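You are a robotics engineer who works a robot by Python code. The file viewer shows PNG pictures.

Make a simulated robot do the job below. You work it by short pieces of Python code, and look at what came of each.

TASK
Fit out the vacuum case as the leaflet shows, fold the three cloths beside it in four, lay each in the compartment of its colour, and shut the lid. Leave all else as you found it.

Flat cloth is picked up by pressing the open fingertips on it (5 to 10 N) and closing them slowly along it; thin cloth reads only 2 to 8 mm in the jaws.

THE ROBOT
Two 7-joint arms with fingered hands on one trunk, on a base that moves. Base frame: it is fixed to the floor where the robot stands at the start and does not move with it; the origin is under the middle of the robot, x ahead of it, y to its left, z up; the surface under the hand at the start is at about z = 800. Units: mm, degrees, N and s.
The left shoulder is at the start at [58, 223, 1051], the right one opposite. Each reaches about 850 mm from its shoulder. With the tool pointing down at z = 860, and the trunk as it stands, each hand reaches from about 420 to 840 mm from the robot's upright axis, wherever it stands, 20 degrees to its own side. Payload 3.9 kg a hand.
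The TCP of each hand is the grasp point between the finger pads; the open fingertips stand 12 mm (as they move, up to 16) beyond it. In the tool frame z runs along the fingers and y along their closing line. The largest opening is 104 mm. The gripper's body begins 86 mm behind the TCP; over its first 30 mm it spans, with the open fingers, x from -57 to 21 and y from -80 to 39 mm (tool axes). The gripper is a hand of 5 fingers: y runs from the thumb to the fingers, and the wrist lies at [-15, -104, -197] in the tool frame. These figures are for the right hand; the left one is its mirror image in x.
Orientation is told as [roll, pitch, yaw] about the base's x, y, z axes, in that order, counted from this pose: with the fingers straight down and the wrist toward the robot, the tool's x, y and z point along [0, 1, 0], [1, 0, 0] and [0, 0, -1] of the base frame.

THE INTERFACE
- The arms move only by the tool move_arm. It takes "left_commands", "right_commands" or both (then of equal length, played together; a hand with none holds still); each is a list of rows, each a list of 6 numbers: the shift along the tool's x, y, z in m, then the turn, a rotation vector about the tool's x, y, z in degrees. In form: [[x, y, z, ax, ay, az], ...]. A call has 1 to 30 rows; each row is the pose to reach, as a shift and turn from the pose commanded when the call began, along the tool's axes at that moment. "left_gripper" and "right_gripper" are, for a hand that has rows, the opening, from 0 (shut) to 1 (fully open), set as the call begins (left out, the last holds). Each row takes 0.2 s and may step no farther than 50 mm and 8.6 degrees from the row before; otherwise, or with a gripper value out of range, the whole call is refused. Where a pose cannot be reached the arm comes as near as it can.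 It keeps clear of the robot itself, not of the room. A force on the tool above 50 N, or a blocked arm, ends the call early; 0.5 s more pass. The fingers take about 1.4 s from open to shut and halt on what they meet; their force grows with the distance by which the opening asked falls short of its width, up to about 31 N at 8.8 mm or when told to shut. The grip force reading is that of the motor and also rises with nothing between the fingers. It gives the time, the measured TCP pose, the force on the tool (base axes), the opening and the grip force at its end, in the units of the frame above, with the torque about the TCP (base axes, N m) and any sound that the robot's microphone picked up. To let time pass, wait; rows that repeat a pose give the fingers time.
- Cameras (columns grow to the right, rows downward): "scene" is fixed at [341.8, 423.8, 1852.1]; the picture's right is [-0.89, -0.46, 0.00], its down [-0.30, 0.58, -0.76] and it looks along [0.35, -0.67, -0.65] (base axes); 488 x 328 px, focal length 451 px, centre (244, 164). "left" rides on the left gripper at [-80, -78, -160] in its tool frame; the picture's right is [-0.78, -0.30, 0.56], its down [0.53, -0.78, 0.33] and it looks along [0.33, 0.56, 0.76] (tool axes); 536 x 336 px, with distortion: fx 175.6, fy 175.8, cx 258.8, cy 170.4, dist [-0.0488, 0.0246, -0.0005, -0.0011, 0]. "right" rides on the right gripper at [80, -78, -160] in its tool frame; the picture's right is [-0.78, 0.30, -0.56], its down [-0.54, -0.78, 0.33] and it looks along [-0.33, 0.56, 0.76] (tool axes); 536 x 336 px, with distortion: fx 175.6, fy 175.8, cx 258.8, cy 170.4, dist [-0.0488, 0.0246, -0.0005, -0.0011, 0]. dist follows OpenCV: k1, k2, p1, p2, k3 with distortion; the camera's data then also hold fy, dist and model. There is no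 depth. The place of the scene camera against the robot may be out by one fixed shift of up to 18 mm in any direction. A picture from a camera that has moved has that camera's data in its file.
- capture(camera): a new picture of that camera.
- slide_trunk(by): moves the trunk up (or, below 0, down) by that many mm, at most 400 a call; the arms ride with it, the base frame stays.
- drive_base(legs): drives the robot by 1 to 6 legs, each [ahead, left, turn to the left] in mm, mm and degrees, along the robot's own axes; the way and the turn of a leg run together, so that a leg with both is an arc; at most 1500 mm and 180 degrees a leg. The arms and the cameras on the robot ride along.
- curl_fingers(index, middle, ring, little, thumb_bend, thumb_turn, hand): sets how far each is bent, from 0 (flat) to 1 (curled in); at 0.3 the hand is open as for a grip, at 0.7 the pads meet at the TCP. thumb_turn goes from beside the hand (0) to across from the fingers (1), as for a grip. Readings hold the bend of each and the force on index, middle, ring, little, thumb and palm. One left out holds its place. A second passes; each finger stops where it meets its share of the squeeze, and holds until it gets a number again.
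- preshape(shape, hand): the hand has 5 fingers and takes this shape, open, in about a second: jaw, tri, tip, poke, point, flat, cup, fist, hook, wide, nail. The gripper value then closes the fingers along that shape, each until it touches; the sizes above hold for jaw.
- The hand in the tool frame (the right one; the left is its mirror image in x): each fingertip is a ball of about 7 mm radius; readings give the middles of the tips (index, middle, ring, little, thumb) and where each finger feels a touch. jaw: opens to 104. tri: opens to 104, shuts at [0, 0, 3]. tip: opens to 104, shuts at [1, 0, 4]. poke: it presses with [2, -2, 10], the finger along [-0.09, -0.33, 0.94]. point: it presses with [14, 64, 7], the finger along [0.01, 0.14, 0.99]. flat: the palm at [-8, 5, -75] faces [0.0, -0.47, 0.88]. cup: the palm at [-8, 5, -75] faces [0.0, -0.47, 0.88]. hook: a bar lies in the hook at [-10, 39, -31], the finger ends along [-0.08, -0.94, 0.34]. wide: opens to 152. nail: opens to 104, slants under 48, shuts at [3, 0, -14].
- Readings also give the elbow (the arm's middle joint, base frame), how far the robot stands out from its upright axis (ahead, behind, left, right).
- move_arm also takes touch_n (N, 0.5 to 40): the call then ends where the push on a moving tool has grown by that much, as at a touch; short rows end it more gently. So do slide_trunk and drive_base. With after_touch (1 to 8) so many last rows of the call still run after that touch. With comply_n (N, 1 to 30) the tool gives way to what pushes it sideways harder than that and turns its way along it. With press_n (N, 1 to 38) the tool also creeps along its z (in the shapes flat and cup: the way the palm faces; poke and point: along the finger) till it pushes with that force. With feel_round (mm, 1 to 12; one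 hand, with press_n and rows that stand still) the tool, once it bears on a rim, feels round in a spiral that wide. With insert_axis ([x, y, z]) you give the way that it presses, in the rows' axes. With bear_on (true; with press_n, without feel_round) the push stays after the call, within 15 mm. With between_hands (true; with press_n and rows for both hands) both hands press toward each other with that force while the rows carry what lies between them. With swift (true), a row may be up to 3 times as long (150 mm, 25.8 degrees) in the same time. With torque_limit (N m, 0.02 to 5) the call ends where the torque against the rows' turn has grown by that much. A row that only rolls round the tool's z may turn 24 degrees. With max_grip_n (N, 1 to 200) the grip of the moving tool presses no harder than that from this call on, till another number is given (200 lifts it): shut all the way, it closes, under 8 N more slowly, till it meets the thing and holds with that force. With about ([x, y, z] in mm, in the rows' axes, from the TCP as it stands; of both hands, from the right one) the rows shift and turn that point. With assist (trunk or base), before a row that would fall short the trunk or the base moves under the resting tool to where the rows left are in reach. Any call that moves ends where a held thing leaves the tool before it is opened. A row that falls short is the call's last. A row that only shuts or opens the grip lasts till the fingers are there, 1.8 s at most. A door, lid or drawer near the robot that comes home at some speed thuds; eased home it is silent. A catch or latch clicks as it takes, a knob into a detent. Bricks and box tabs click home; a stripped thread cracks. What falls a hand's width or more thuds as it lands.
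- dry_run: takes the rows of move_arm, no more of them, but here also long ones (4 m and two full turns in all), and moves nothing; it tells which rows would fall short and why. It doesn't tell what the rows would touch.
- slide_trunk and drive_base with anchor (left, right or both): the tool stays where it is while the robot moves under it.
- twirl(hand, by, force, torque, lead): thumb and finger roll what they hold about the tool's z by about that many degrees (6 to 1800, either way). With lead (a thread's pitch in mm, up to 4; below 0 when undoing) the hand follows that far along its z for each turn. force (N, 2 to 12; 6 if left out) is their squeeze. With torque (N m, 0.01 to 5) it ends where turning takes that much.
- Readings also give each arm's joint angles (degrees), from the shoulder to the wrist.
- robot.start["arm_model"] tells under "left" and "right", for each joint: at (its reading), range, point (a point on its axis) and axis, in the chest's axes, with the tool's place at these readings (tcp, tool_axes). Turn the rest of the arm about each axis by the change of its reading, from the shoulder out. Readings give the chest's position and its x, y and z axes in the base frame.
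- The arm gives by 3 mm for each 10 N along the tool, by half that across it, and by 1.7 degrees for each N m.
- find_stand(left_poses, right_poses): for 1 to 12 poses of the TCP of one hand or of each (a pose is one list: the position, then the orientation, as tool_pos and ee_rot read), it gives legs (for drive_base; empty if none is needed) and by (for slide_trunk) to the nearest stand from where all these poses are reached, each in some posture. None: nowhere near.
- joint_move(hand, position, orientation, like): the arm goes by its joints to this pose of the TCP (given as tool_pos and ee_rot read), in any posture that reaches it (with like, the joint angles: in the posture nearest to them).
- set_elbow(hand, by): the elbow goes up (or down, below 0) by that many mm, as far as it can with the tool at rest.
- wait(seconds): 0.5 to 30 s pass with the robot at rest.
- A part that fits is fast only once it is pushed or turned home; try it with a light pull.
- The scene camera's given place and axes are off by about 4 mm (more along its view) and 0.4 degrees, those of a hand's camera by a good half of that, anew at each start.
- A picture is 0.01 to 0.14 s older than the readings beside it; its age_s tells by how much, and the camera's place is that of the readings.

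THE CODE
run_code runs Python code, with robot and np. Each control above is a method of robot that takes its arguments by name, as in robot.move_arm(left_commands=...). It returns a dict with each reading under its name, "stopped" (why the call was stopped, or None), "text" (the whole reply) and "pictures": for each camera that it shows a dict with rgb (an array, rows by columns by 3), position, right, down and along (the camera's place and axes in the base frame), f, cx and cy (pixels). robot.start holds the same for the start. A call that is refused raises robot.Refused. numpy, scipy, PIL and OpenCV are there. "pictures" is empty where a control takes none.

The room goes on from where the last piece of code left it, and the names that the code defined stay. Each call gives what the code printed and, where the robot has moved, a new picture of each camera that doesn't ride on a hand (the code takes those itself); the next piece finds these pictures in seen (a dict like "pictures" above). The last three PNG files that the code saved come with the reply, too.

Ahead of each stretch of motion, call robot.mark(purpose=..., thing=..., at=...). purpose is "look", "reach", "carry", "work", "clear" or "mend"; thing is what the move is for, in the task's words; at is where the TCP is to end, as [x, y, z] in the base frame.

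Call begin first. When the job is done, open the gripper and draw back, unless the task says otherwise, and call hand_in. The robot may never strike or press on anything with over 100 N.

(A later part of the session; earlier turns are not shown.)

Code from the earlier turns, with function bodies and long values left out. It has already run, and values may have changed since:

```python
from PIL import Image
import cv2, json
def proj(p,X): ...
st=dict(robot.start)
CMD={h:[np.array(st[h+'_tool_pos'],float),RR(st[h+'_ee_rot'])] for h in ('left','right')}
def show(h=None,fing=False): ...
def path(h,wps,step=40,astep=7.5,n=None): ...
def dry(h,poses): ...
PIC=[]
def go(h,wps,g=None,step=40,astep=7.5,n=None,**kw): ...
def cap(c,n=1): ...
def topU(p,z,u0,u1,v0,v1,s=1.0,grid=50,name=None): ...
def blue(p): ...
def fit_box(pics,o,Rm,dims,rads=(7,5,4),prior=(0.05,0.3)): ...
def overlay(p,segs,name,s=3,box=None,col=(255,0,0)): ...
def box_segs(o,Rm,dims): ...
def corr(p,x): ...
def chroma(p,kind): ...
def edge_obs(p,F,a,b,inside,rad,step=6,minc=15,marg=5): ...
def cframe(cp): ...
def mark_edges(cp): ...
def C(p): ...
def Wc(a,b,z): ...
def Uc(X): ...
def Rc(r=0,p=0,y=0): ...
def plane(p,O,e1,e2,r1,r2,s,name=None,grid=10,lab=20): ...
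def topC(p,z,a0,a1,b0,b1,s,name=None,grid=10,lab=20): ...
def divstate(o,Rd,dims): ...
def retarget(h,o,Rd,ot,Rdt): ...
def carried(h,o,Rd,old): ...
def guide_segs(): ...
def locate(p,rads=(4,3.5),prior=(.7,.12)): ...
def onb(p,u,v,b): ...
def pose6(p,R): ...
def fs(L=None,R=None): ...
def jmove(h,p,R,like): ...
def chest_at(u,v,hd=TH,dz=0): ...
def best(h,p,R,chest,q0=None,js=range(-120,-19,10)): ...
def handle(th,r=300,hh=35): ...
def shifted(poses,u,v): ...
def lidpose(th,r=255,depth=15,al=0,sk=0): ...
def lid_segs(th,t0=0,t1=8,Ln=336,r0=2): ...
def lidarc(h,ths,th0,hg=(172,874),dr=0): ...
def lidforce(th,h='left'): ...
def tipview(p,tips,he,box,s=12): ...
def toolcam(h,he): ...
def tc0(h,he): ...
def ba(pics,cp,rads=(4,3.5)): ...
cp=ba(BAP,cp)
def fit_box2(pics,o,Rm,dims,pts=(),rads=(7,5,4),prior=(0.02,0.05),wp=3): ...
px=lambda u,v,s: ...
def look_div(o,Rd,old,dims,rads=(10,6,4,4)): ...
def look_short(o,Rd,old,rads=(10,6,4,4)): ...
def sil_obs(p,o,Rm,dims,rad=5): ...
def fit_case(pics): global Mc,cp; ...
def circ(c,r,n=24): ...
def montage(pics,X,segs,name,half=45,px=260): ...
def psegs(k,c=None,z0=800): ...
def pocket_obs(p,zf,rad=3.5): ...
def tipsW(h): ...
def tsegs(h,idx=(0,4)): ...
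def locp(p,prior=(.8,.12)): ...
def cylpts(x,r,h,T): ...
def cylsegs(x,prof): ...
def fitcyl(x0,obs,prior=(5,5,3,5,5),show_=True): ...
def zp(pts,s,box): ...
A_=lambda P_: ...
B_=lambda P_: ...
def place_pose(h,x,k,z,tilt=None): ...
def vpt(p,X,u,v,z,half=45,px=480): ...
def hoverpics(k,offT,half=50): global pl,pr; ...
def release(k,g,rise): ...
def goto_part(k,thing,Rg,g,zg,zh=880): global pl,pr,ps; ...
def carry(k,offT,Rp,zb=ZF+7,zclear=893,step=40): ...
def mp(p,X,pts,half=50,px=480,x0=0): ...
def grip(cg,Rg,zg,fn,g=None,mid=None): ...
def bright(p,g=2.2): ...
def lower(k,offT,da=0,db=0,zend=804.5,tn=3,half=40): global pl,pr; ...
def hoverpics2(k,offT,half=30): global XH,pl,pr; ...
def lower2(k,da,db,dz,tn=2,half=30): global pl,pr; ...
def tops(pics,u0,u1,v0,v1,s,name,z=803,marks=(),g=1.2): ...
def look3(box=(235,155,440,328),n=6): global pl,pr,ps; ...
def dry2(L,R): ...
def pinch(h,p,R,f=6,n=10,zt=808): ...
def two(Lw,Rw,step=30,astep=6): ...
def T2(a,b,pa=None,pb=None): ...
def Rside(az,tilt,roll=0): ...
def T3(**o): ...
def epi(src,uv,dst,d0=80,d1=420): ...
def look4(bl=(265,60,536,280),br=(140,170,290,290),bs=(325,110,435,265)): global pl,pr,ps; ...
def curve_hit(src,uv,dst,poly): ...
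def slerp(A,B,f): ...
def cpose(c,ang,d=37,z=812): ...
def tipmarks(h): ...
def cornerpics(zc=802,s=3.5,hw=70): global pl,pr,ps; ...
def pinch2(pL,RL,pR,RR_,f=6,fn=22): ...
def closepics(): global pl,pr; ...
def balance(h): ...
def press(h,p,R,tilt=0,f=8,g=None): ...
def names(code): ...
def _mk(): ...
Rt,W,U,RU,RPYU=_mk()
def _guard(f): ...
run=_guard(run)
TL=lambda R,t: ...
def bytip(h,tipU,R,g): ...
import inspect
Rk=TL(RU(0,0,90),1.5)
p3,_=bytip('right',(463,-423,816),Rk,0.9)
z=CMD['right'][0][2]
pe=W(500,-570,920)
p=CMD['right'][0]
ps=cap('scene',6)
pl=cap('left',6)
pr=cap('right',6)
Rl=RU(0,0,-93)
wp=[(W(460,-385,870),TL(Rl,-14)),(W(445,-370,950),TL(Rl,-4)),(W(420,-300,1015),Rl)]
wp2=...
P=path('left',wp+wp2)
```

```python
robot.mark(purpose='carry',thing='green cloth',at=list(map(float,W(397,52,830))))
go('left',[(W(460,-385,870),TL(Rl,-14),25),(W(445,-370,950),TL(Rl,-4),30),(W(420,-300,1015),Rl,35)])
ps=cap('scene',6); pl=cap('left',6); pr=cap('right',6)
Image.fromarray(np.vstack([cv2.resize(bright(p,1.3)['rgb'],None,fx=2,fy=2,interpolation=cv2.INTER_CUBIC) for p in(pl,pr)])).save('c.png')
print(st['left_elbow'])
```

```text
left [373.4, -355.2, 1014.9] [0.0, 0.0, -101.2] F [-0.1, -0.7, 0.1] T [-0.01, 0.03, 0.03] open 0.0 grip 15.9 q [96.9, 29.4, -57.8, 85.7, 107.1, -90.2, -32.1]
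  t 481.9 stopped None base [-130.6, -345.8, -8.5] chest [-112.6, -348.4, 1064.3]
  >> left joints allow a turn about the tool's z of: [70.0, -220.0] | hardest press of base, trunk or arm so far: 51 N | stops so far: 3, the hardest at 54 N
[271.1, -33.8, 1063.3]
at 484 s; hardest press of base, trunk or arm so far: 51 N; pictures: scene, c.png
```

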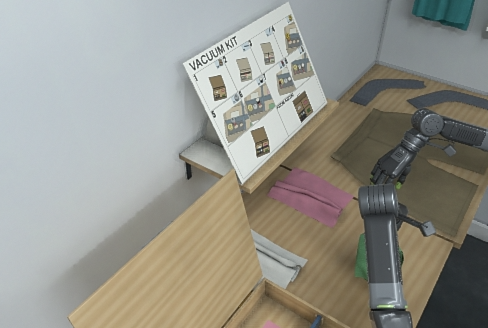

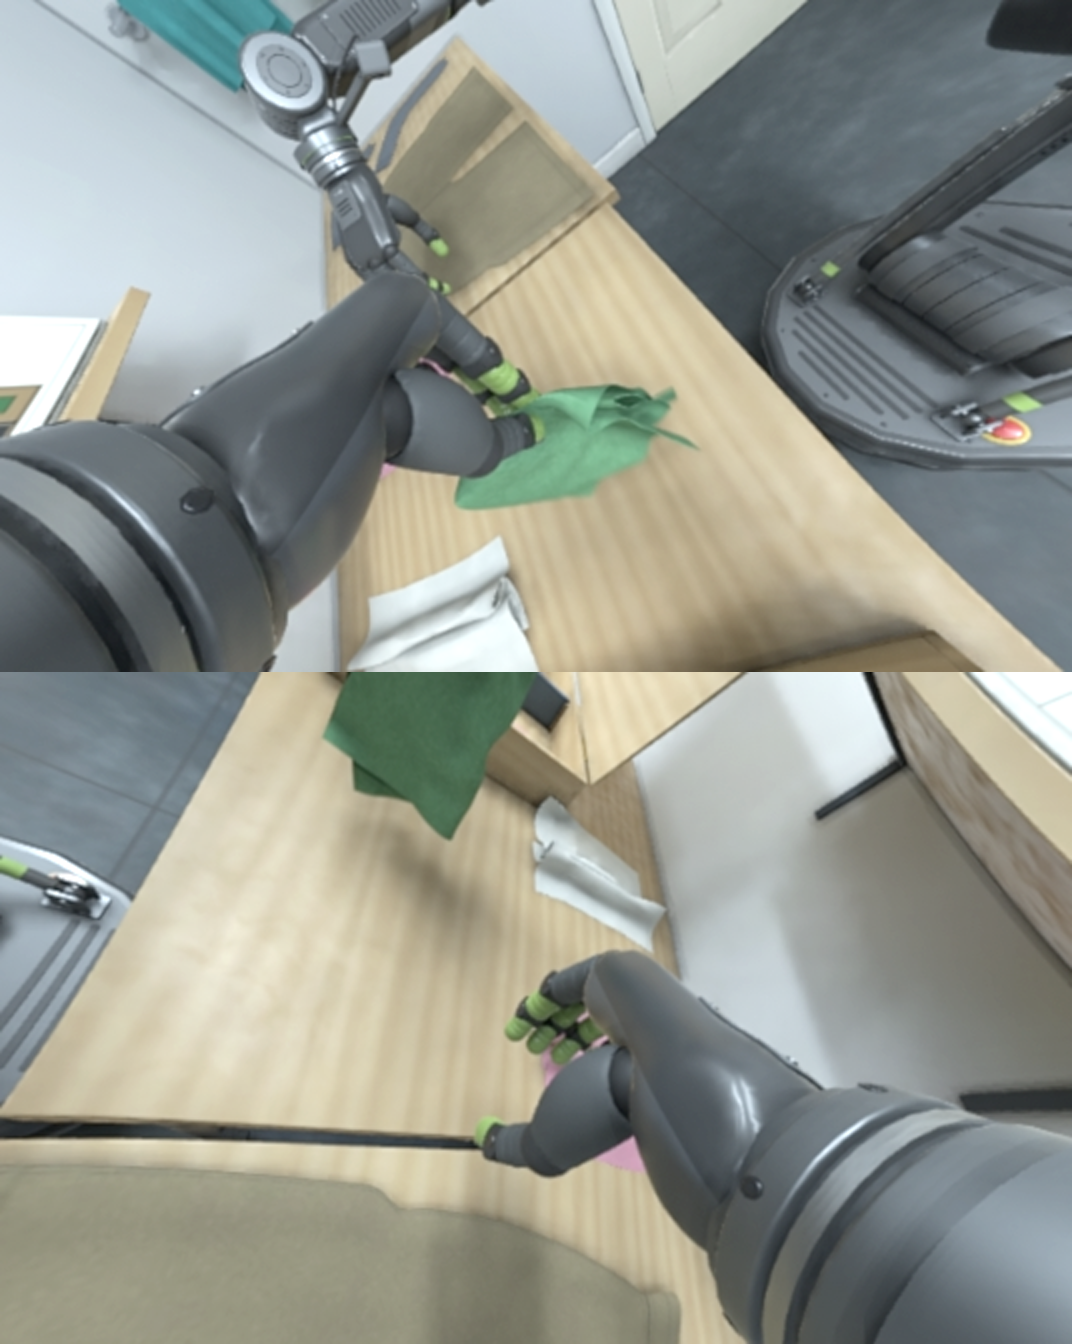

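```python
def vplane(p,v,u0,u1,z0,z1,s=2.5,g=1.5):
    uu,zz=np.meshgrid(np.arange(u0,u1,1/s),np.arange(z1,z0,-1/s))
    X=np.stack([W(1,0,0)*a for a in [1]])[0][None,None]*uu[...,None]+W(0,1,0)[None,None]*v+np.array([0,0,1.])*zz[...,None]
    uv=proj(C(p),X.reshape(-1,3)).reshape(*uu.shape,2).astype(np.float32)
    im=cv2.remap(bright(p,g)['rgb'],uv[...,0],uv[...,1],cv2.INTER_CUBIC)
    for a in range(int(np.ceil(u0/50)*50),u1,50): cv2.line(im,(int((a-u0)*s),0),(int((a-u0)*s),im.shape[0]),(255,255,0),1); cv2.putText(im,str(a),(int((a-u0)*s)+2,12),0,.4,(255,0,0),1)
    for a in range(int(np.ceil(z0/50)*50),z1,50): cv2.line(im,(0,int((z1-a)*s)),(im.shape[1],int((z1-a)*s)),(255,255,0),1); cv2.putText(im,str(a),(2,int((z1-a)*s)-2),0,.4,(255,0,0),1)
    return im
Image.fromarray(np.hstack([vplane(pr,-305,310,540,800,1040),vplane(pl,-295,310,540,800,1040),vplane(ps,-295,310,540,800,1040)])).save('a.png')
Image.fromarray(cv2.resize(bright(pl,1.4)['rgb'][170:280,215:365],None,fx=6,fy=6,interpolation=cv2.INTER_CUBIC)).save('b.png')
print(T3(r=(162.5,33),l=(337.5,195)),T3(r=(177.5,59),l=(349,224)),T3(r=(177.5,59),l=(337.5,195)),T3(r=(162.5,33),l=(349,224)),T3(r=(225,83),l=(297.5,246.5)))
```

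```text
(array([ 356., -309.,  861.]), array([0.6, 0.6])) (array([ 377., -271.,  797.]), array([6.5, 6.5])) (array([ 371., -316.,  834.]), array([14.4, 14.4])) (array([ 360., -268.,  832.]), array([8.4, 8.4])) (array([ 483., -278.,  803.]), array([3.1, 3.1]))
at 484 s; hardest press of base, trunk or arm so far: 51 N; pictures: a.png, b.png
```

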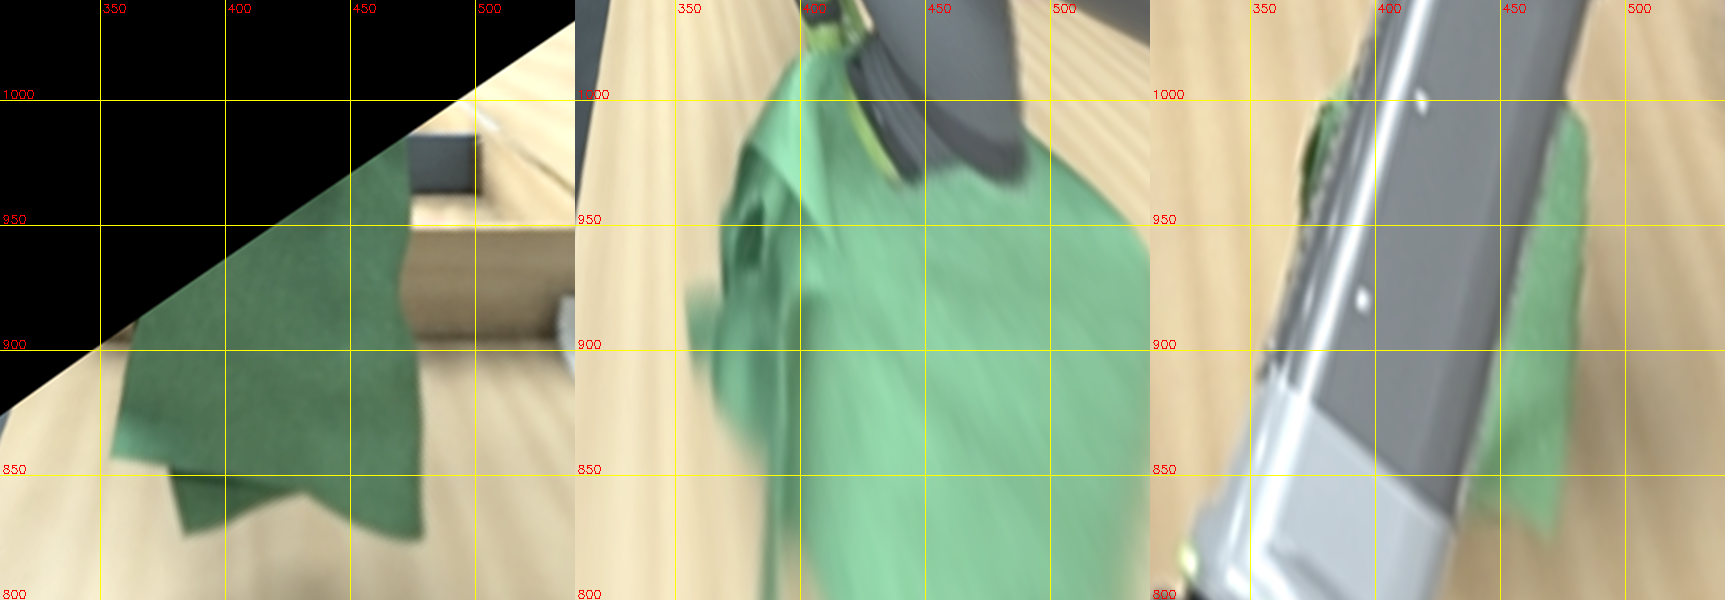

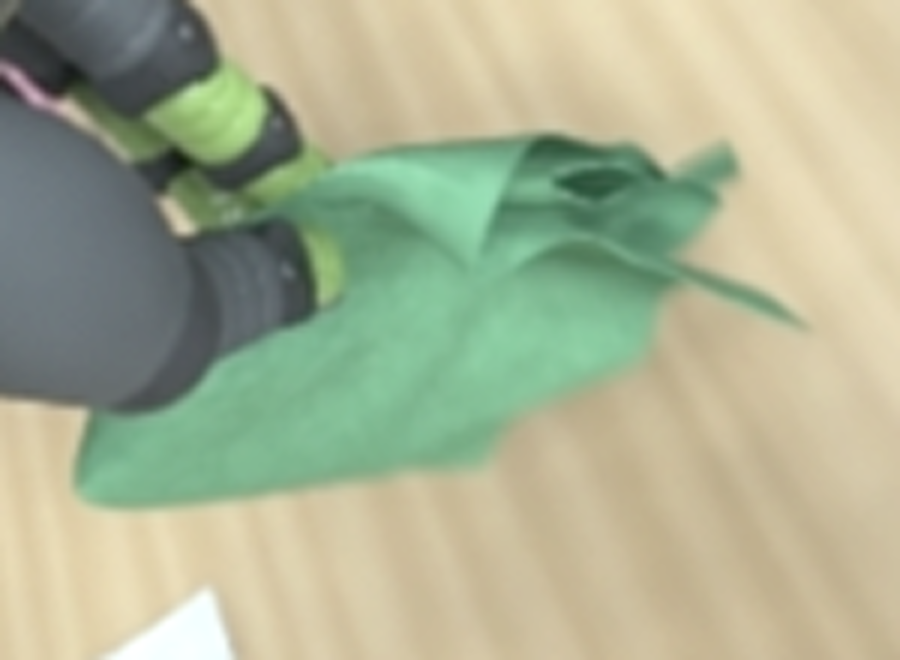

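```python
Rl=RU(0,0,-90)
go('left',[(W(405,-200,1030),Rl,40),(W(404,-120,1020),Rl,35),(W(404,-55,978),Rl,28),(W(404,-5,928),Rl,22),(W(404,32,890),Rl,15)],touch_n=None) if False else None
go('left',[(W(405,-200,1030),Rl,40),(W(404,-120,1020),Rl,35),(W(404,-55,978),Rl,28),(W(404,-5,928),Rl,22),(W(404,32,890),Rl,15)])
ps=cap('scene',6); pl=cap('left',6); pr=cap('right',6)
Image.fromarray(np.vstack([cv2.resize(bright(p,1.3)['rgb'],None,fx=2,fy=2,interpolation=cv2.INTER_CUBIC) for p in(pl,pr)])).save('c.png')
print(st['left_elbow'])
```

```text
left [403.6, -26.2, 889.6] [0.0, 0.1, -98.4] F [-0.6, 0.4, 0.0] T [0.0, 0.0, -0.02] open 0.0 grip 16.1 q [77.5, 65.5, -52.7, 76.9, 114.1, -97.7, -75.6]
  t 488.8 stopped None base [-130.6, -345.8, -8.5] chest [-112.9, -347.9, 1064.6]
  >> left joints allow a turn about the tool's z of: [100.0, -240.0] | hardest press of base, trunk or arm so far: 51 N | stops so far: 3, the hardest at 54 N
[142.6, 135.8, 1013.2]
at 489 s; hardest press of base, trunk or arm so far: 51 N; pictures: scene, c.png
```

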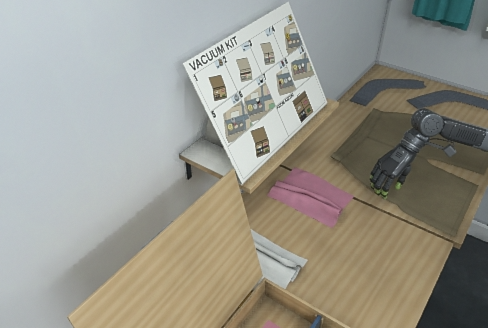

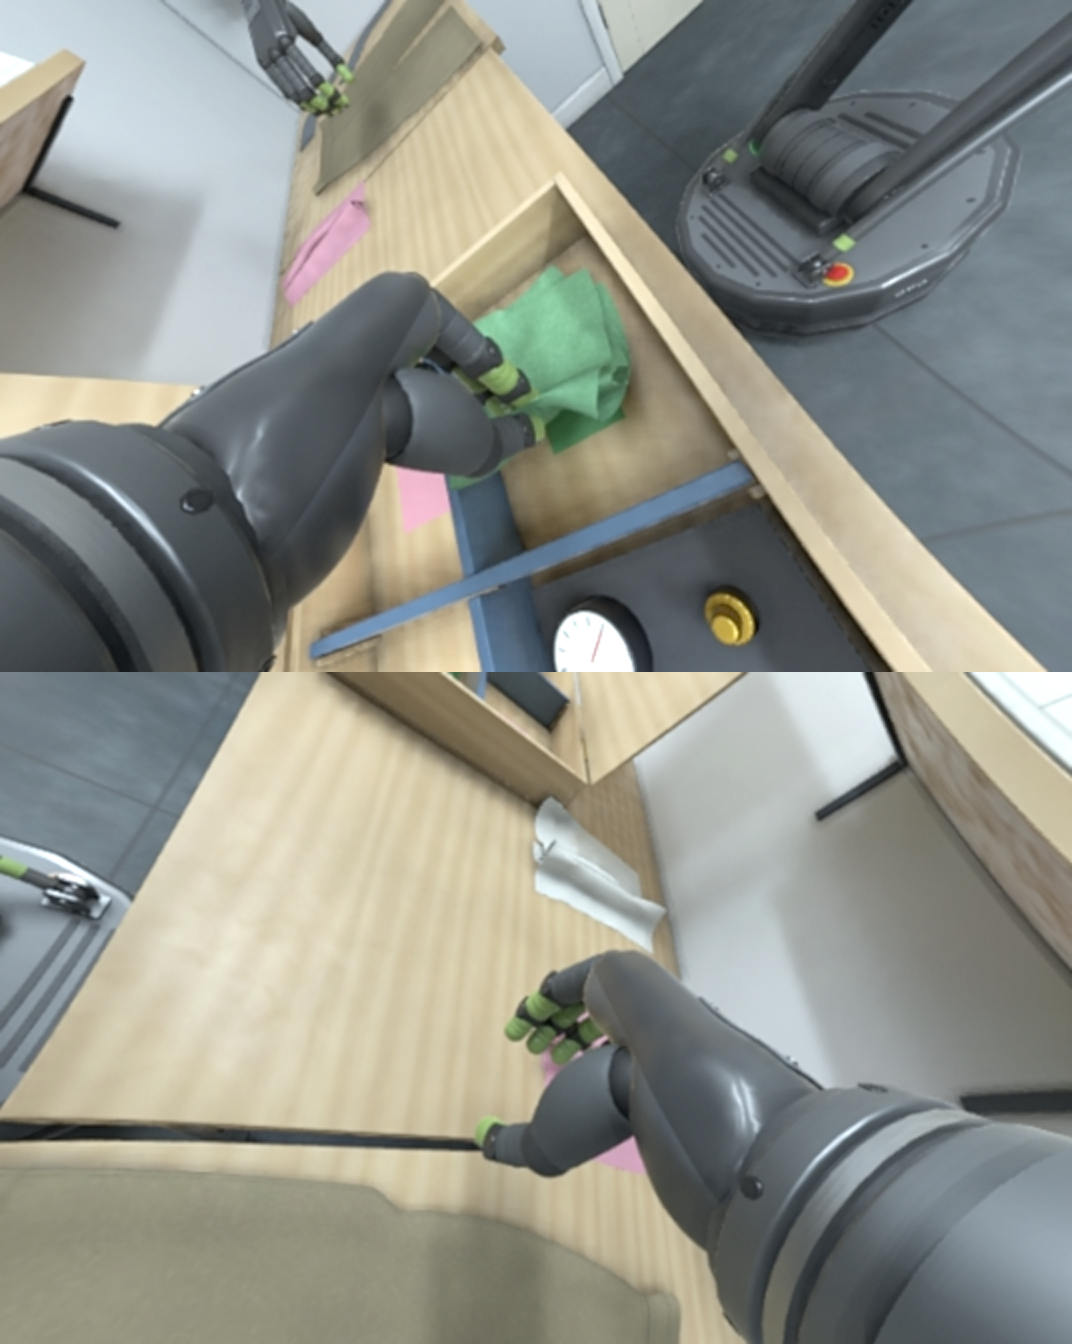

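```python
def compbox(im,u0,u1,v0,v1,s,col=(255,0,0)):
    for (a0,a1,b0,b1) in [(-160,-4,-215.5,-4.5),(4,160,-215.5,-4.5),(4,160,4.5,215.5)]:
        q=[U(Wc(a,b,807)) for a,b in((a0,b0),(a1,b0),(a1,b1),(a0,b1))]
        cv2.polylines(im,[np.array([[(v1-p[1])*s,(u1-p[0])*s] for p in q],np.int32)],True,col,1)
    return im
def comppic(pics,u0,u1,v0,v1,s=3,z=811,name='a.png',g=1.3):
    ims=[compbox(topU(C(bright(p,g)),z,u0,u1,v0,v1,s,name=None),u0,u1,v0,v1,s) for p in pics]
    Image.fromarray(np.hstack(ims)).save(name)
comppic([pl],300,510,-140,120,3.5,z=809)
Image.fromarray(cv2.resize(bright(pl,1.4)['rgb'][110:260,200:350],None,fx=5,fy=5,interpolation=cv2.INTER_CUBIC)).save('b.png')
```

```text
at 489 s; hardest press of base, trunk or arm so far: 51 N; pictures: a.png, b.png
```

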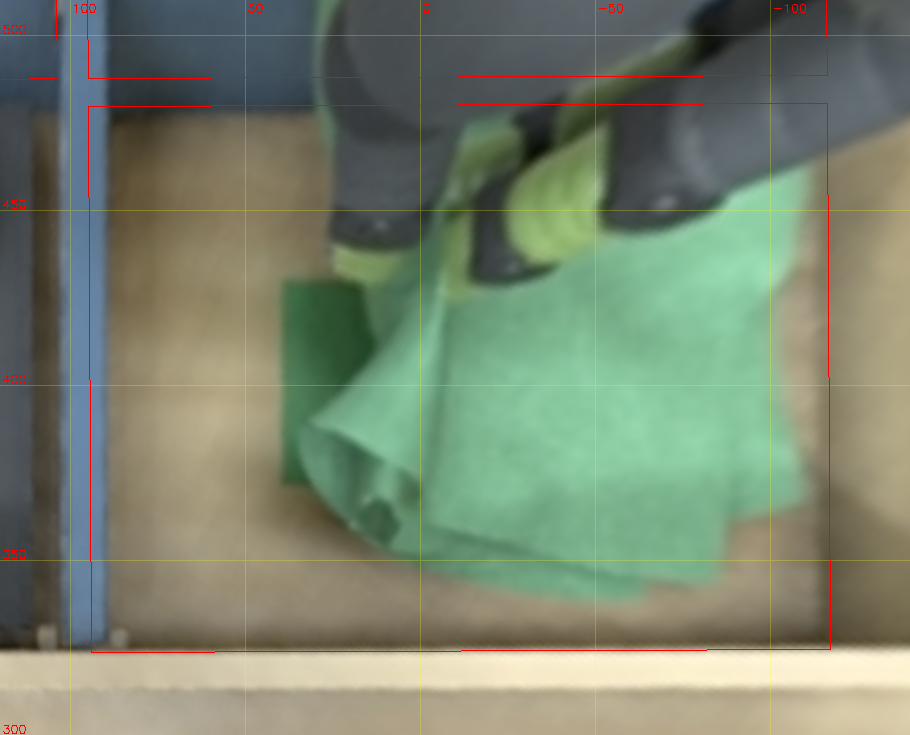

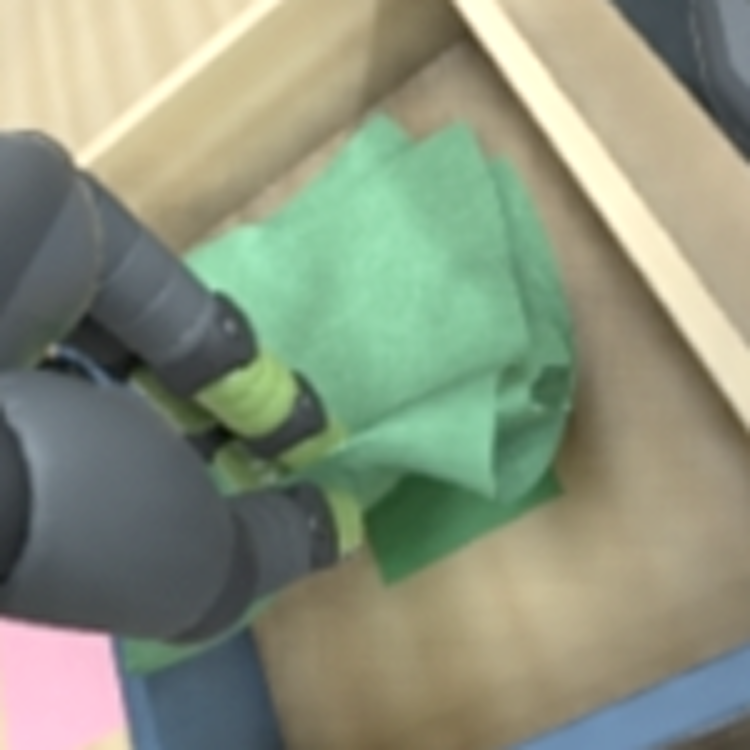

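```python
go('left',[(W(405,42,862),Rl,10),(W(405,46,832),Rl,8)])
pl=cap('left',6)
comppic([pl],300,510,-140,120,3.5,z=811)
Image.fromarray(cv2.resize(bright(pl,1.4)['rgb'][90:260,200:370],None,fx=5,fy=5,interpolation=cv2.INTER_CUBIC)).save('b.png')
```

```text
left [406.8, -11.5, 833.3] [0.2, -0.1, -98.3] F [0.8, -0.6, 4.0] T [0.01, 0.02, 0.02] open 0.0 grip 16.2 q [70.7, 65.7, -53.1, 74.3, 113.1, -92.9, -82.5]
  t 490.7 stopped None base [-130.6, -345.9, -8.5] chest [-112.5, -349.1, 1064.1]
  >> left joints allow a turn about the tool's z of: [100.0, -230.0] | hardest press of base, trunk or arm so far: 51 N | stops so far: 3, the hardest at 54 N
at 491 s; hardest press of base, trunk or arm so far: 51 N; pictures: scene, a.png, b.png
```

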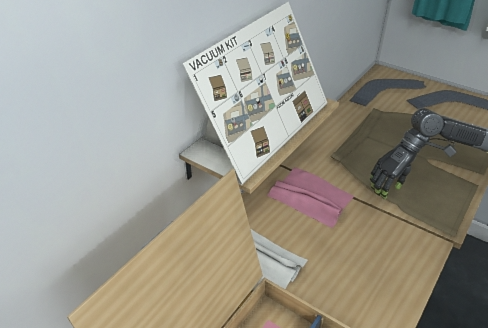

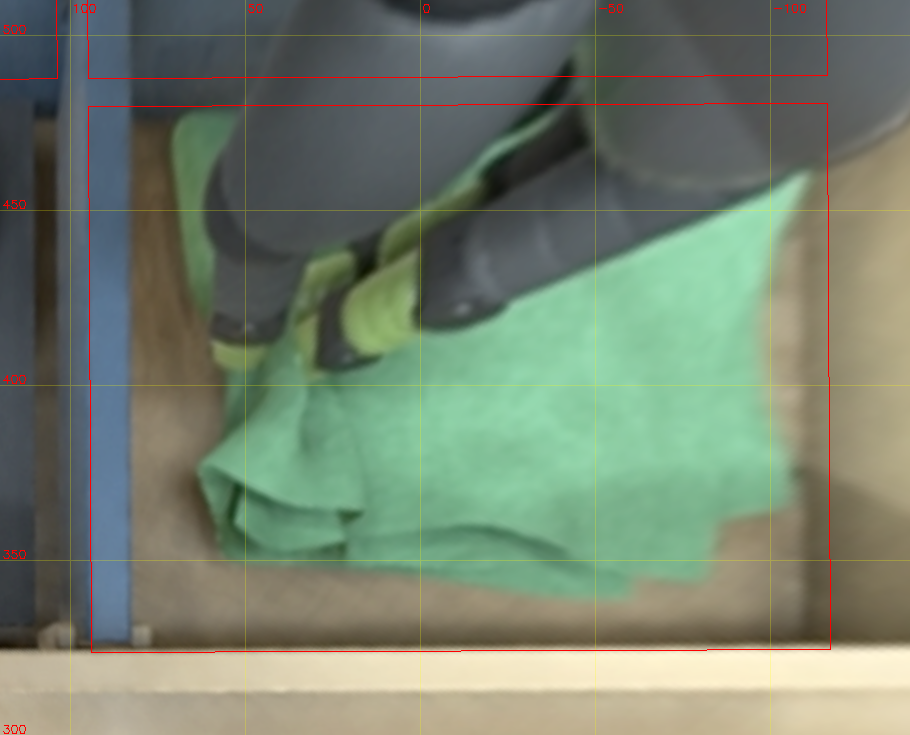

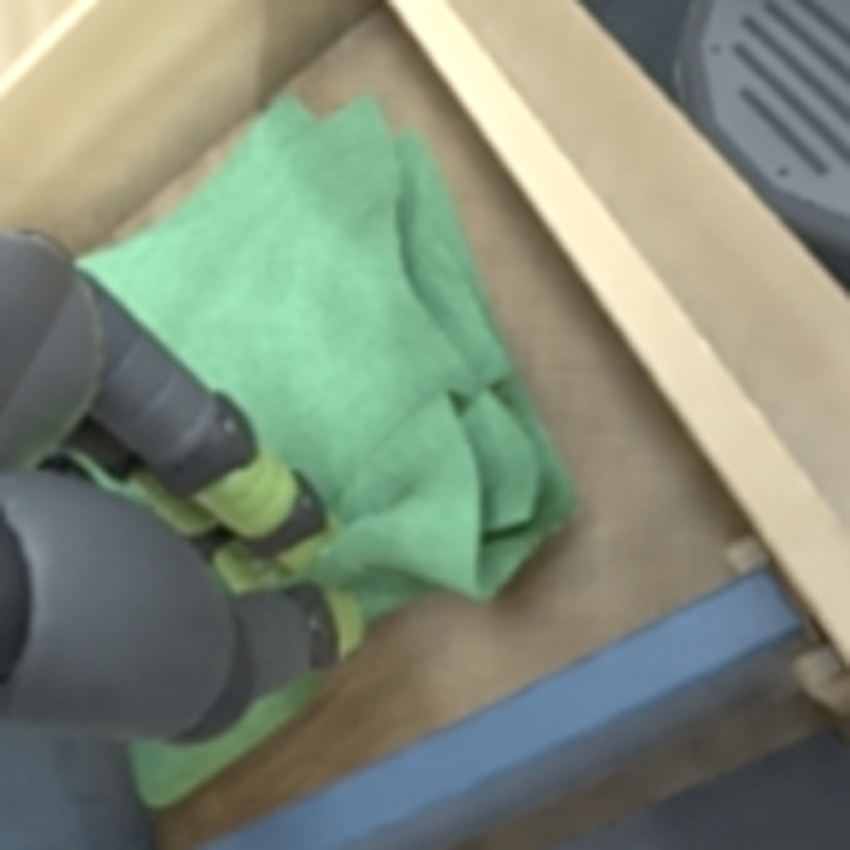

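```python
go('left',[(W(405,61,841),Rl,8)],touch_n=4)
pl=cap('left',6)
comppic([pl],300,510,-140,120,3.5,z=811)
Image.fromarray(cv2.resize(bright(pl,1.4)['rgb'][90:260,200:370],None,fx=5,fy=5,interpolation=cv2.INTER_CUBIC)).save('b.png')
```

```text
left [409.0, 1.4, 840.3] [0.0, -0.1, -98.5] F [1.0, -0.3, -0.2] T [0.02, 0.01, 0.0] open 0.0 grip 15.7 q [71.7, 65.7, -52.6, 71.7, 112.9, -95.4, -84.1]
  t 492.0 stopped None base [-130.6, -345.8, -8.5] chest [-112.0, -348.0, 1064.3]
  >> left joints allow a turn about the tool's z of: [90.0, -240.0] | hardest press of base, trunk or arm so far: 51 N | stops so far: 3, the hardest at 54 N
at 492 s; hardest press of base, trunk or arm so far: 51 N; pictures: scene, a.png, b.png
```

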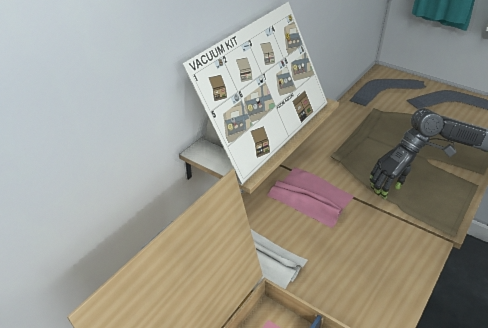

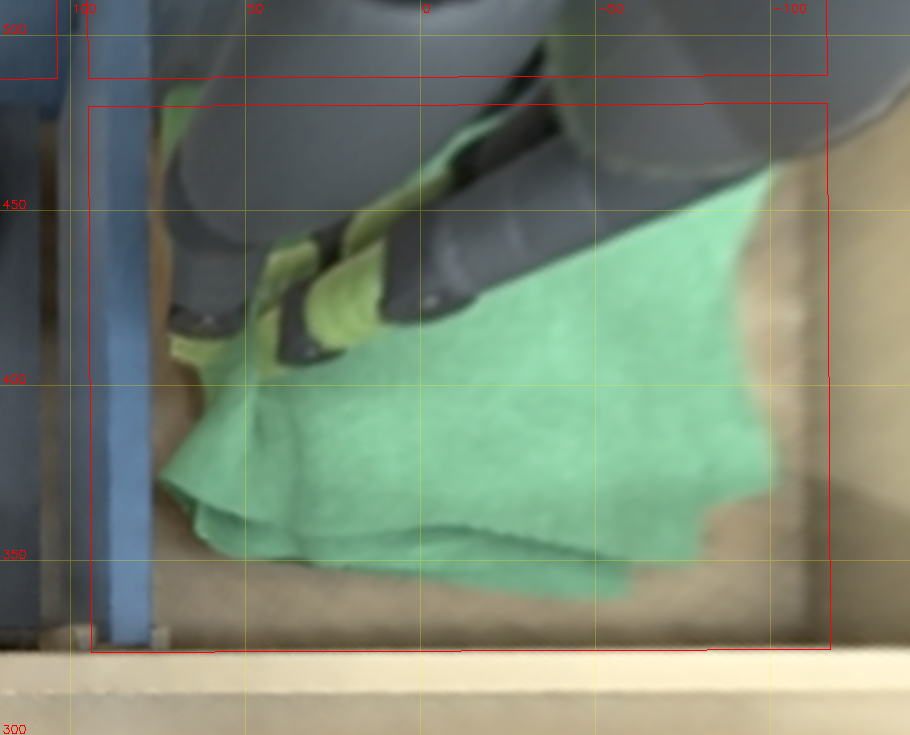

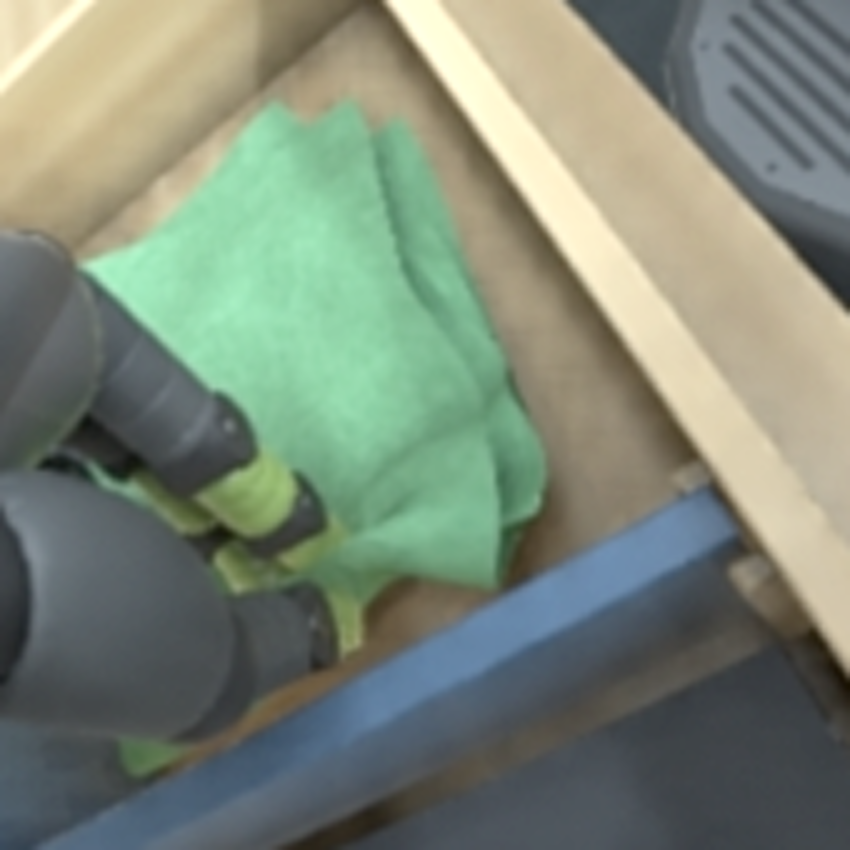

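```python
go('left',[(W(403,71,854),TL(Rl,6),8)],touch_n=4)
pl=cap('left',6)
comppic([pl],300,510,-140,120,3.5,z=811)
Image.fromarray(cv2.resize(bright(pl,1.4)['rgb'][90:260,200:370],None,fx=5,fy=5,interpolation=cv2.INTER_CUBIC)).save('b.png')
```

```text
left [408.7, 12.5, 852.3] [-0.2, 5.9, -98.4] F [1.1, 0.2, -0.3] T [-0.02, 0.04, 0.03] open 0.0 grip 15.8 q [74.7, 66.2, -53.3, 74.0, 108.0, -97.4, -81.3]
  t 493.1 stopped None base [-130.6, -345.8, -8.5] chest [-112.0, -348.1, 1064.4]
  >> left joints allow a turn about the tool's z of: [100.0, -230.0] | hardest press of base, trunk or arm so far: 51 N | stops so far: 3, the hardest at 54 N
at 493 s; hardest press of base, trunk or arm so far: 51 N; pictures: scene, a.png, b.png
```

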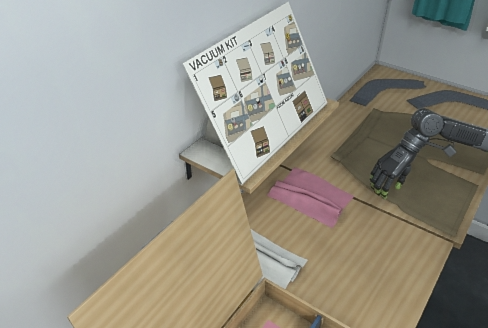

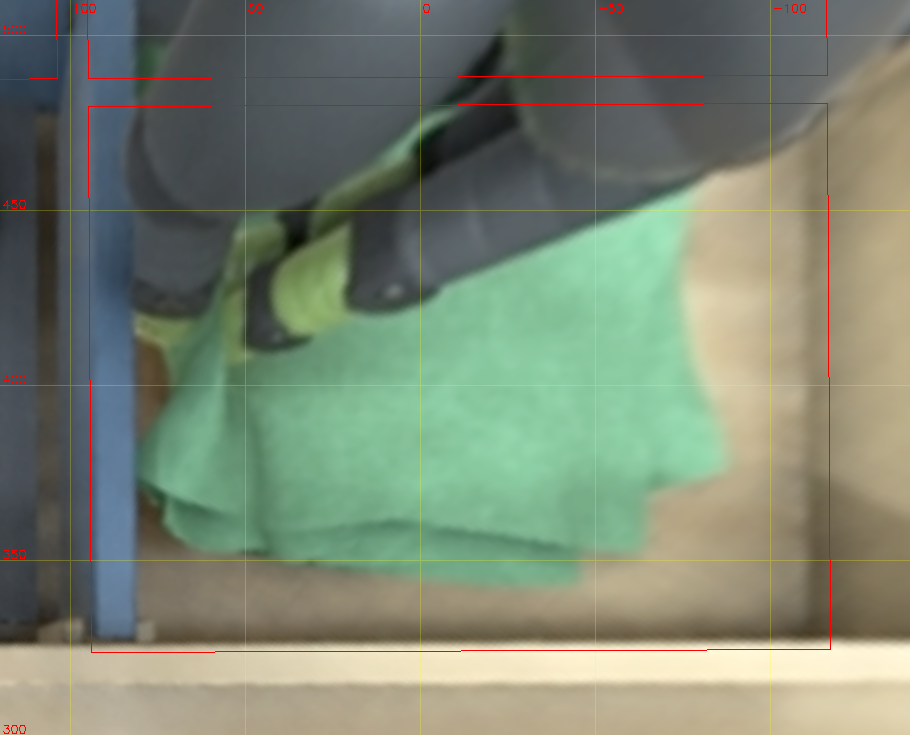

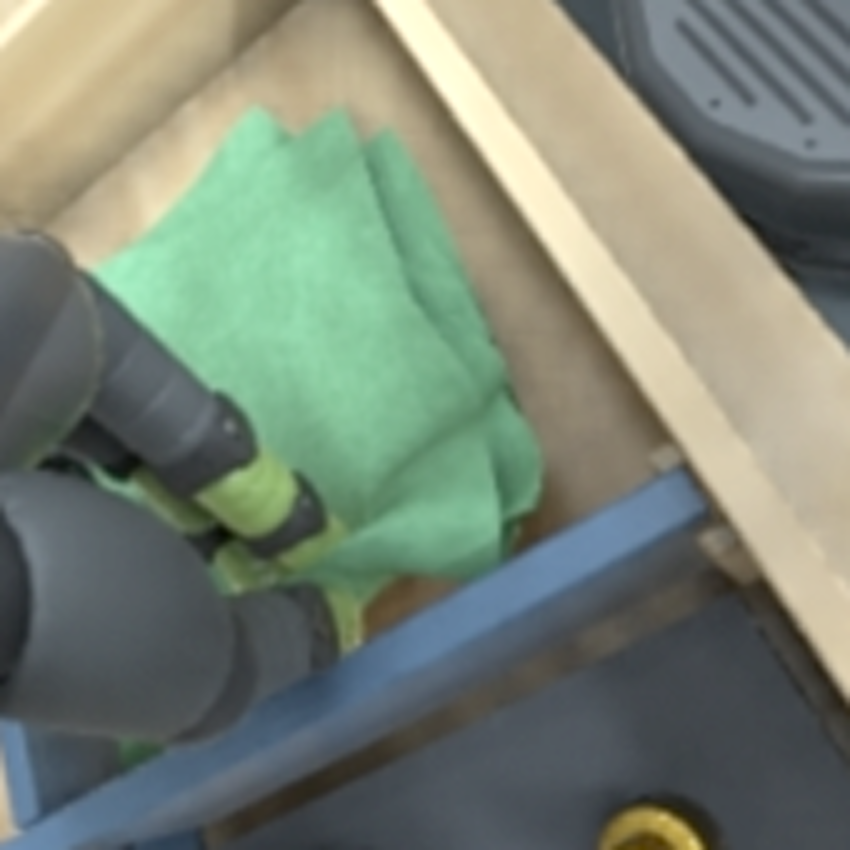

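```python
go('left',[(W(402,63,839),TL(Rl,6),9)],touch_n=4,quiet=True)
robot.mark(purpose='clear',thing='green cloth',at=list(map(float,W(402,20,930))))
go('left',[(W(402,58,841),None)],g=0.22,n=3,quiet=True)
go('left',[(W(402,55,875),None,12),(W(400,25,930),RU(0,0,-80),25)])
pl=cap('left',6)
comppic([pl],300,510,-140,120,3.5,z=813)
Image.fromarray(cv2.resize(bright(pl,1.4)['rgb'],None,fx=2.5,fy=2.5,interpolation=cv2.INTER_CUBIC)).save('b.png')
```

```text
>> left joints allow a turn about the tool's z of: [100.0, -230.0] | hardest press of base, trunk or arm so far: 51 N | stops so far: 3, the hardest at 54 N
  >> left joints allow a turn about the tool's z of: [100.0, -230.0] | hardest press of base, trunk or arm so far: 51 N | stops so far: 3, the hardest at 54 N
left [399.1, -32.9, 929.5] [0.3, 0.0, -88.1] F [-0.4, -0.6, 0.3] T [0.01, 0.02, 0.0] open 24.5 grip 0.0 q [79.5, 68.4, -50.0, 82.8, 114.1, -94.6, -61.9]
  t 496.9 stopped None base [-130.6, -345.8, -8.5] chest [-112.2, -348.1, 1064.4]
  >> left joints allow a turn about the tool's z of: [110.0, -230.0] | hardest press of base, trunk or arm so far: 51 N | stops so far: 3, the hardest at 54 N
at 497 s; hardest press of base, trunk or arm so far: 51 N; pictures: scene, a.png, b.png
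```

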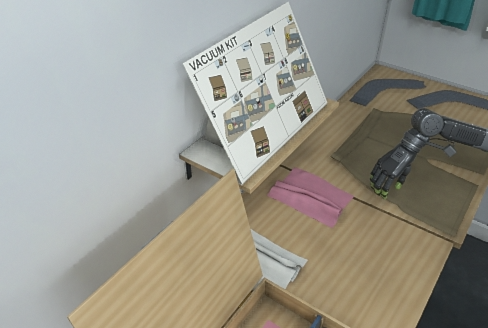

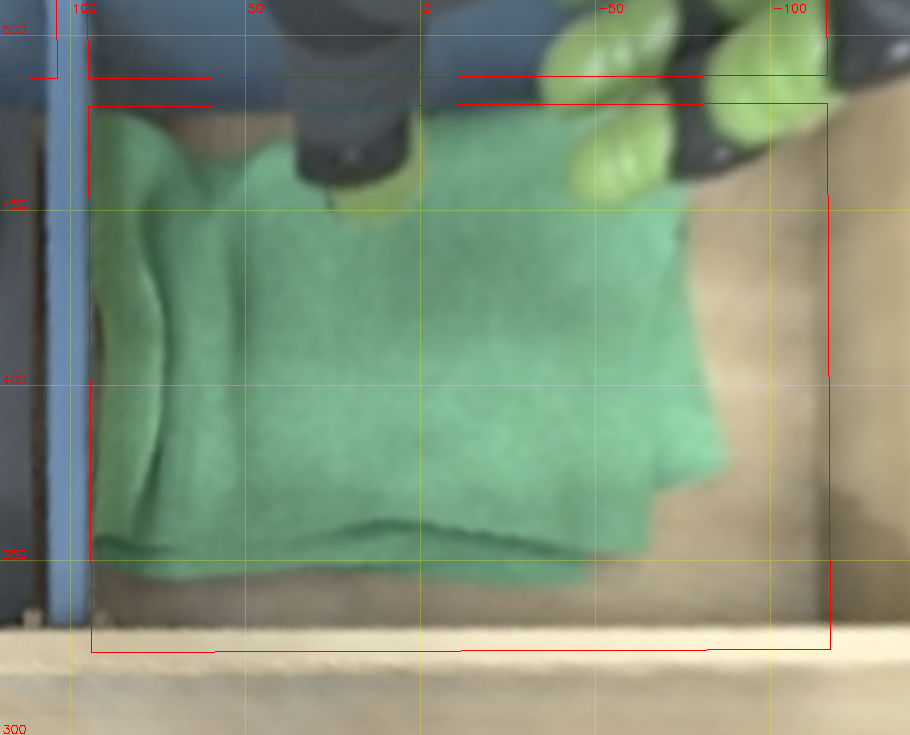

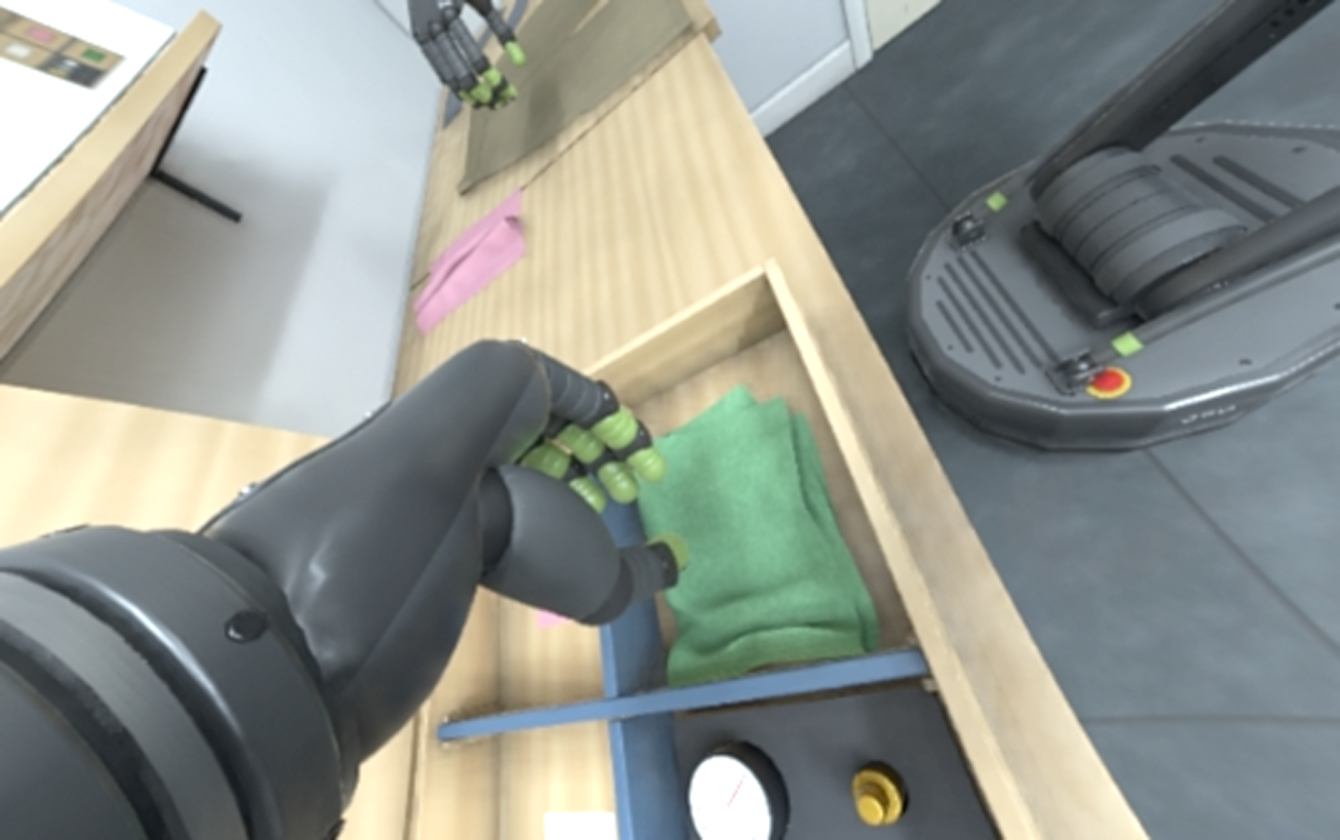

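```python
ps=cap('scene',8); pr=cap('right',6)
tops([ps,pr],570,880,-660,-380,3,'a.png',z=803)
# earlier good views of the pink cloth
cand=[(i,p['cam'],round(p['t'])) for i,p in enumerate(PIC) if p['cam']!='scene' and p['t']>330]
def vis(p,X):
    q=C(p); uv=proj(q,np.array([X]))[0]; d=np.linalg.norm(X-q['position']); return uv.round(),round(d)
for i,c,t in cand:
    uv,d=vis(PIC[i],W(640,-500,803))
    if d<380 and 0<uv[0]<536 and 0<uv[1]<336: print(i,c,t,uv,d)
```

```text
204 right 371 [307. 201.] 292
205 left 371 [353.  20.] 330
208 left 374 [359.  53.] 361
209 right 374 [282. 204.] 322
211 right 377 [325. 216.] 356
213 right 382 [341. 215.] 335
215 right 387 [328. 218.] 357
217 right 387 [328. 218.] 356
219 right 396 [328. 218.] 357
221 right 396 [328. 218.] 357
223 right 400 [328. 218.] 357
230 right 422 [278. 201.] 281
233 right 428 [326. 182.] 357
251 right 456 [374. 326.] 289
253 right 456 [374. 326.] 289
256 right 460 [318. 305.] 331
258 right 462 [329. 264.] 329
260 right 465 [316. 241.] 360
263 right 470 [316. 240.] 360
264 left 470 [169. 196.] 371
265 right 473 [321. 247.] 356
269 right 473 [321. 247.] 356
271 right 476 [336. 275.] 327
273 right 479 [345. 218.] 346
at 497 s; hardest press of base, trunk or arm so far: 51 N; pictures: a.png
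```

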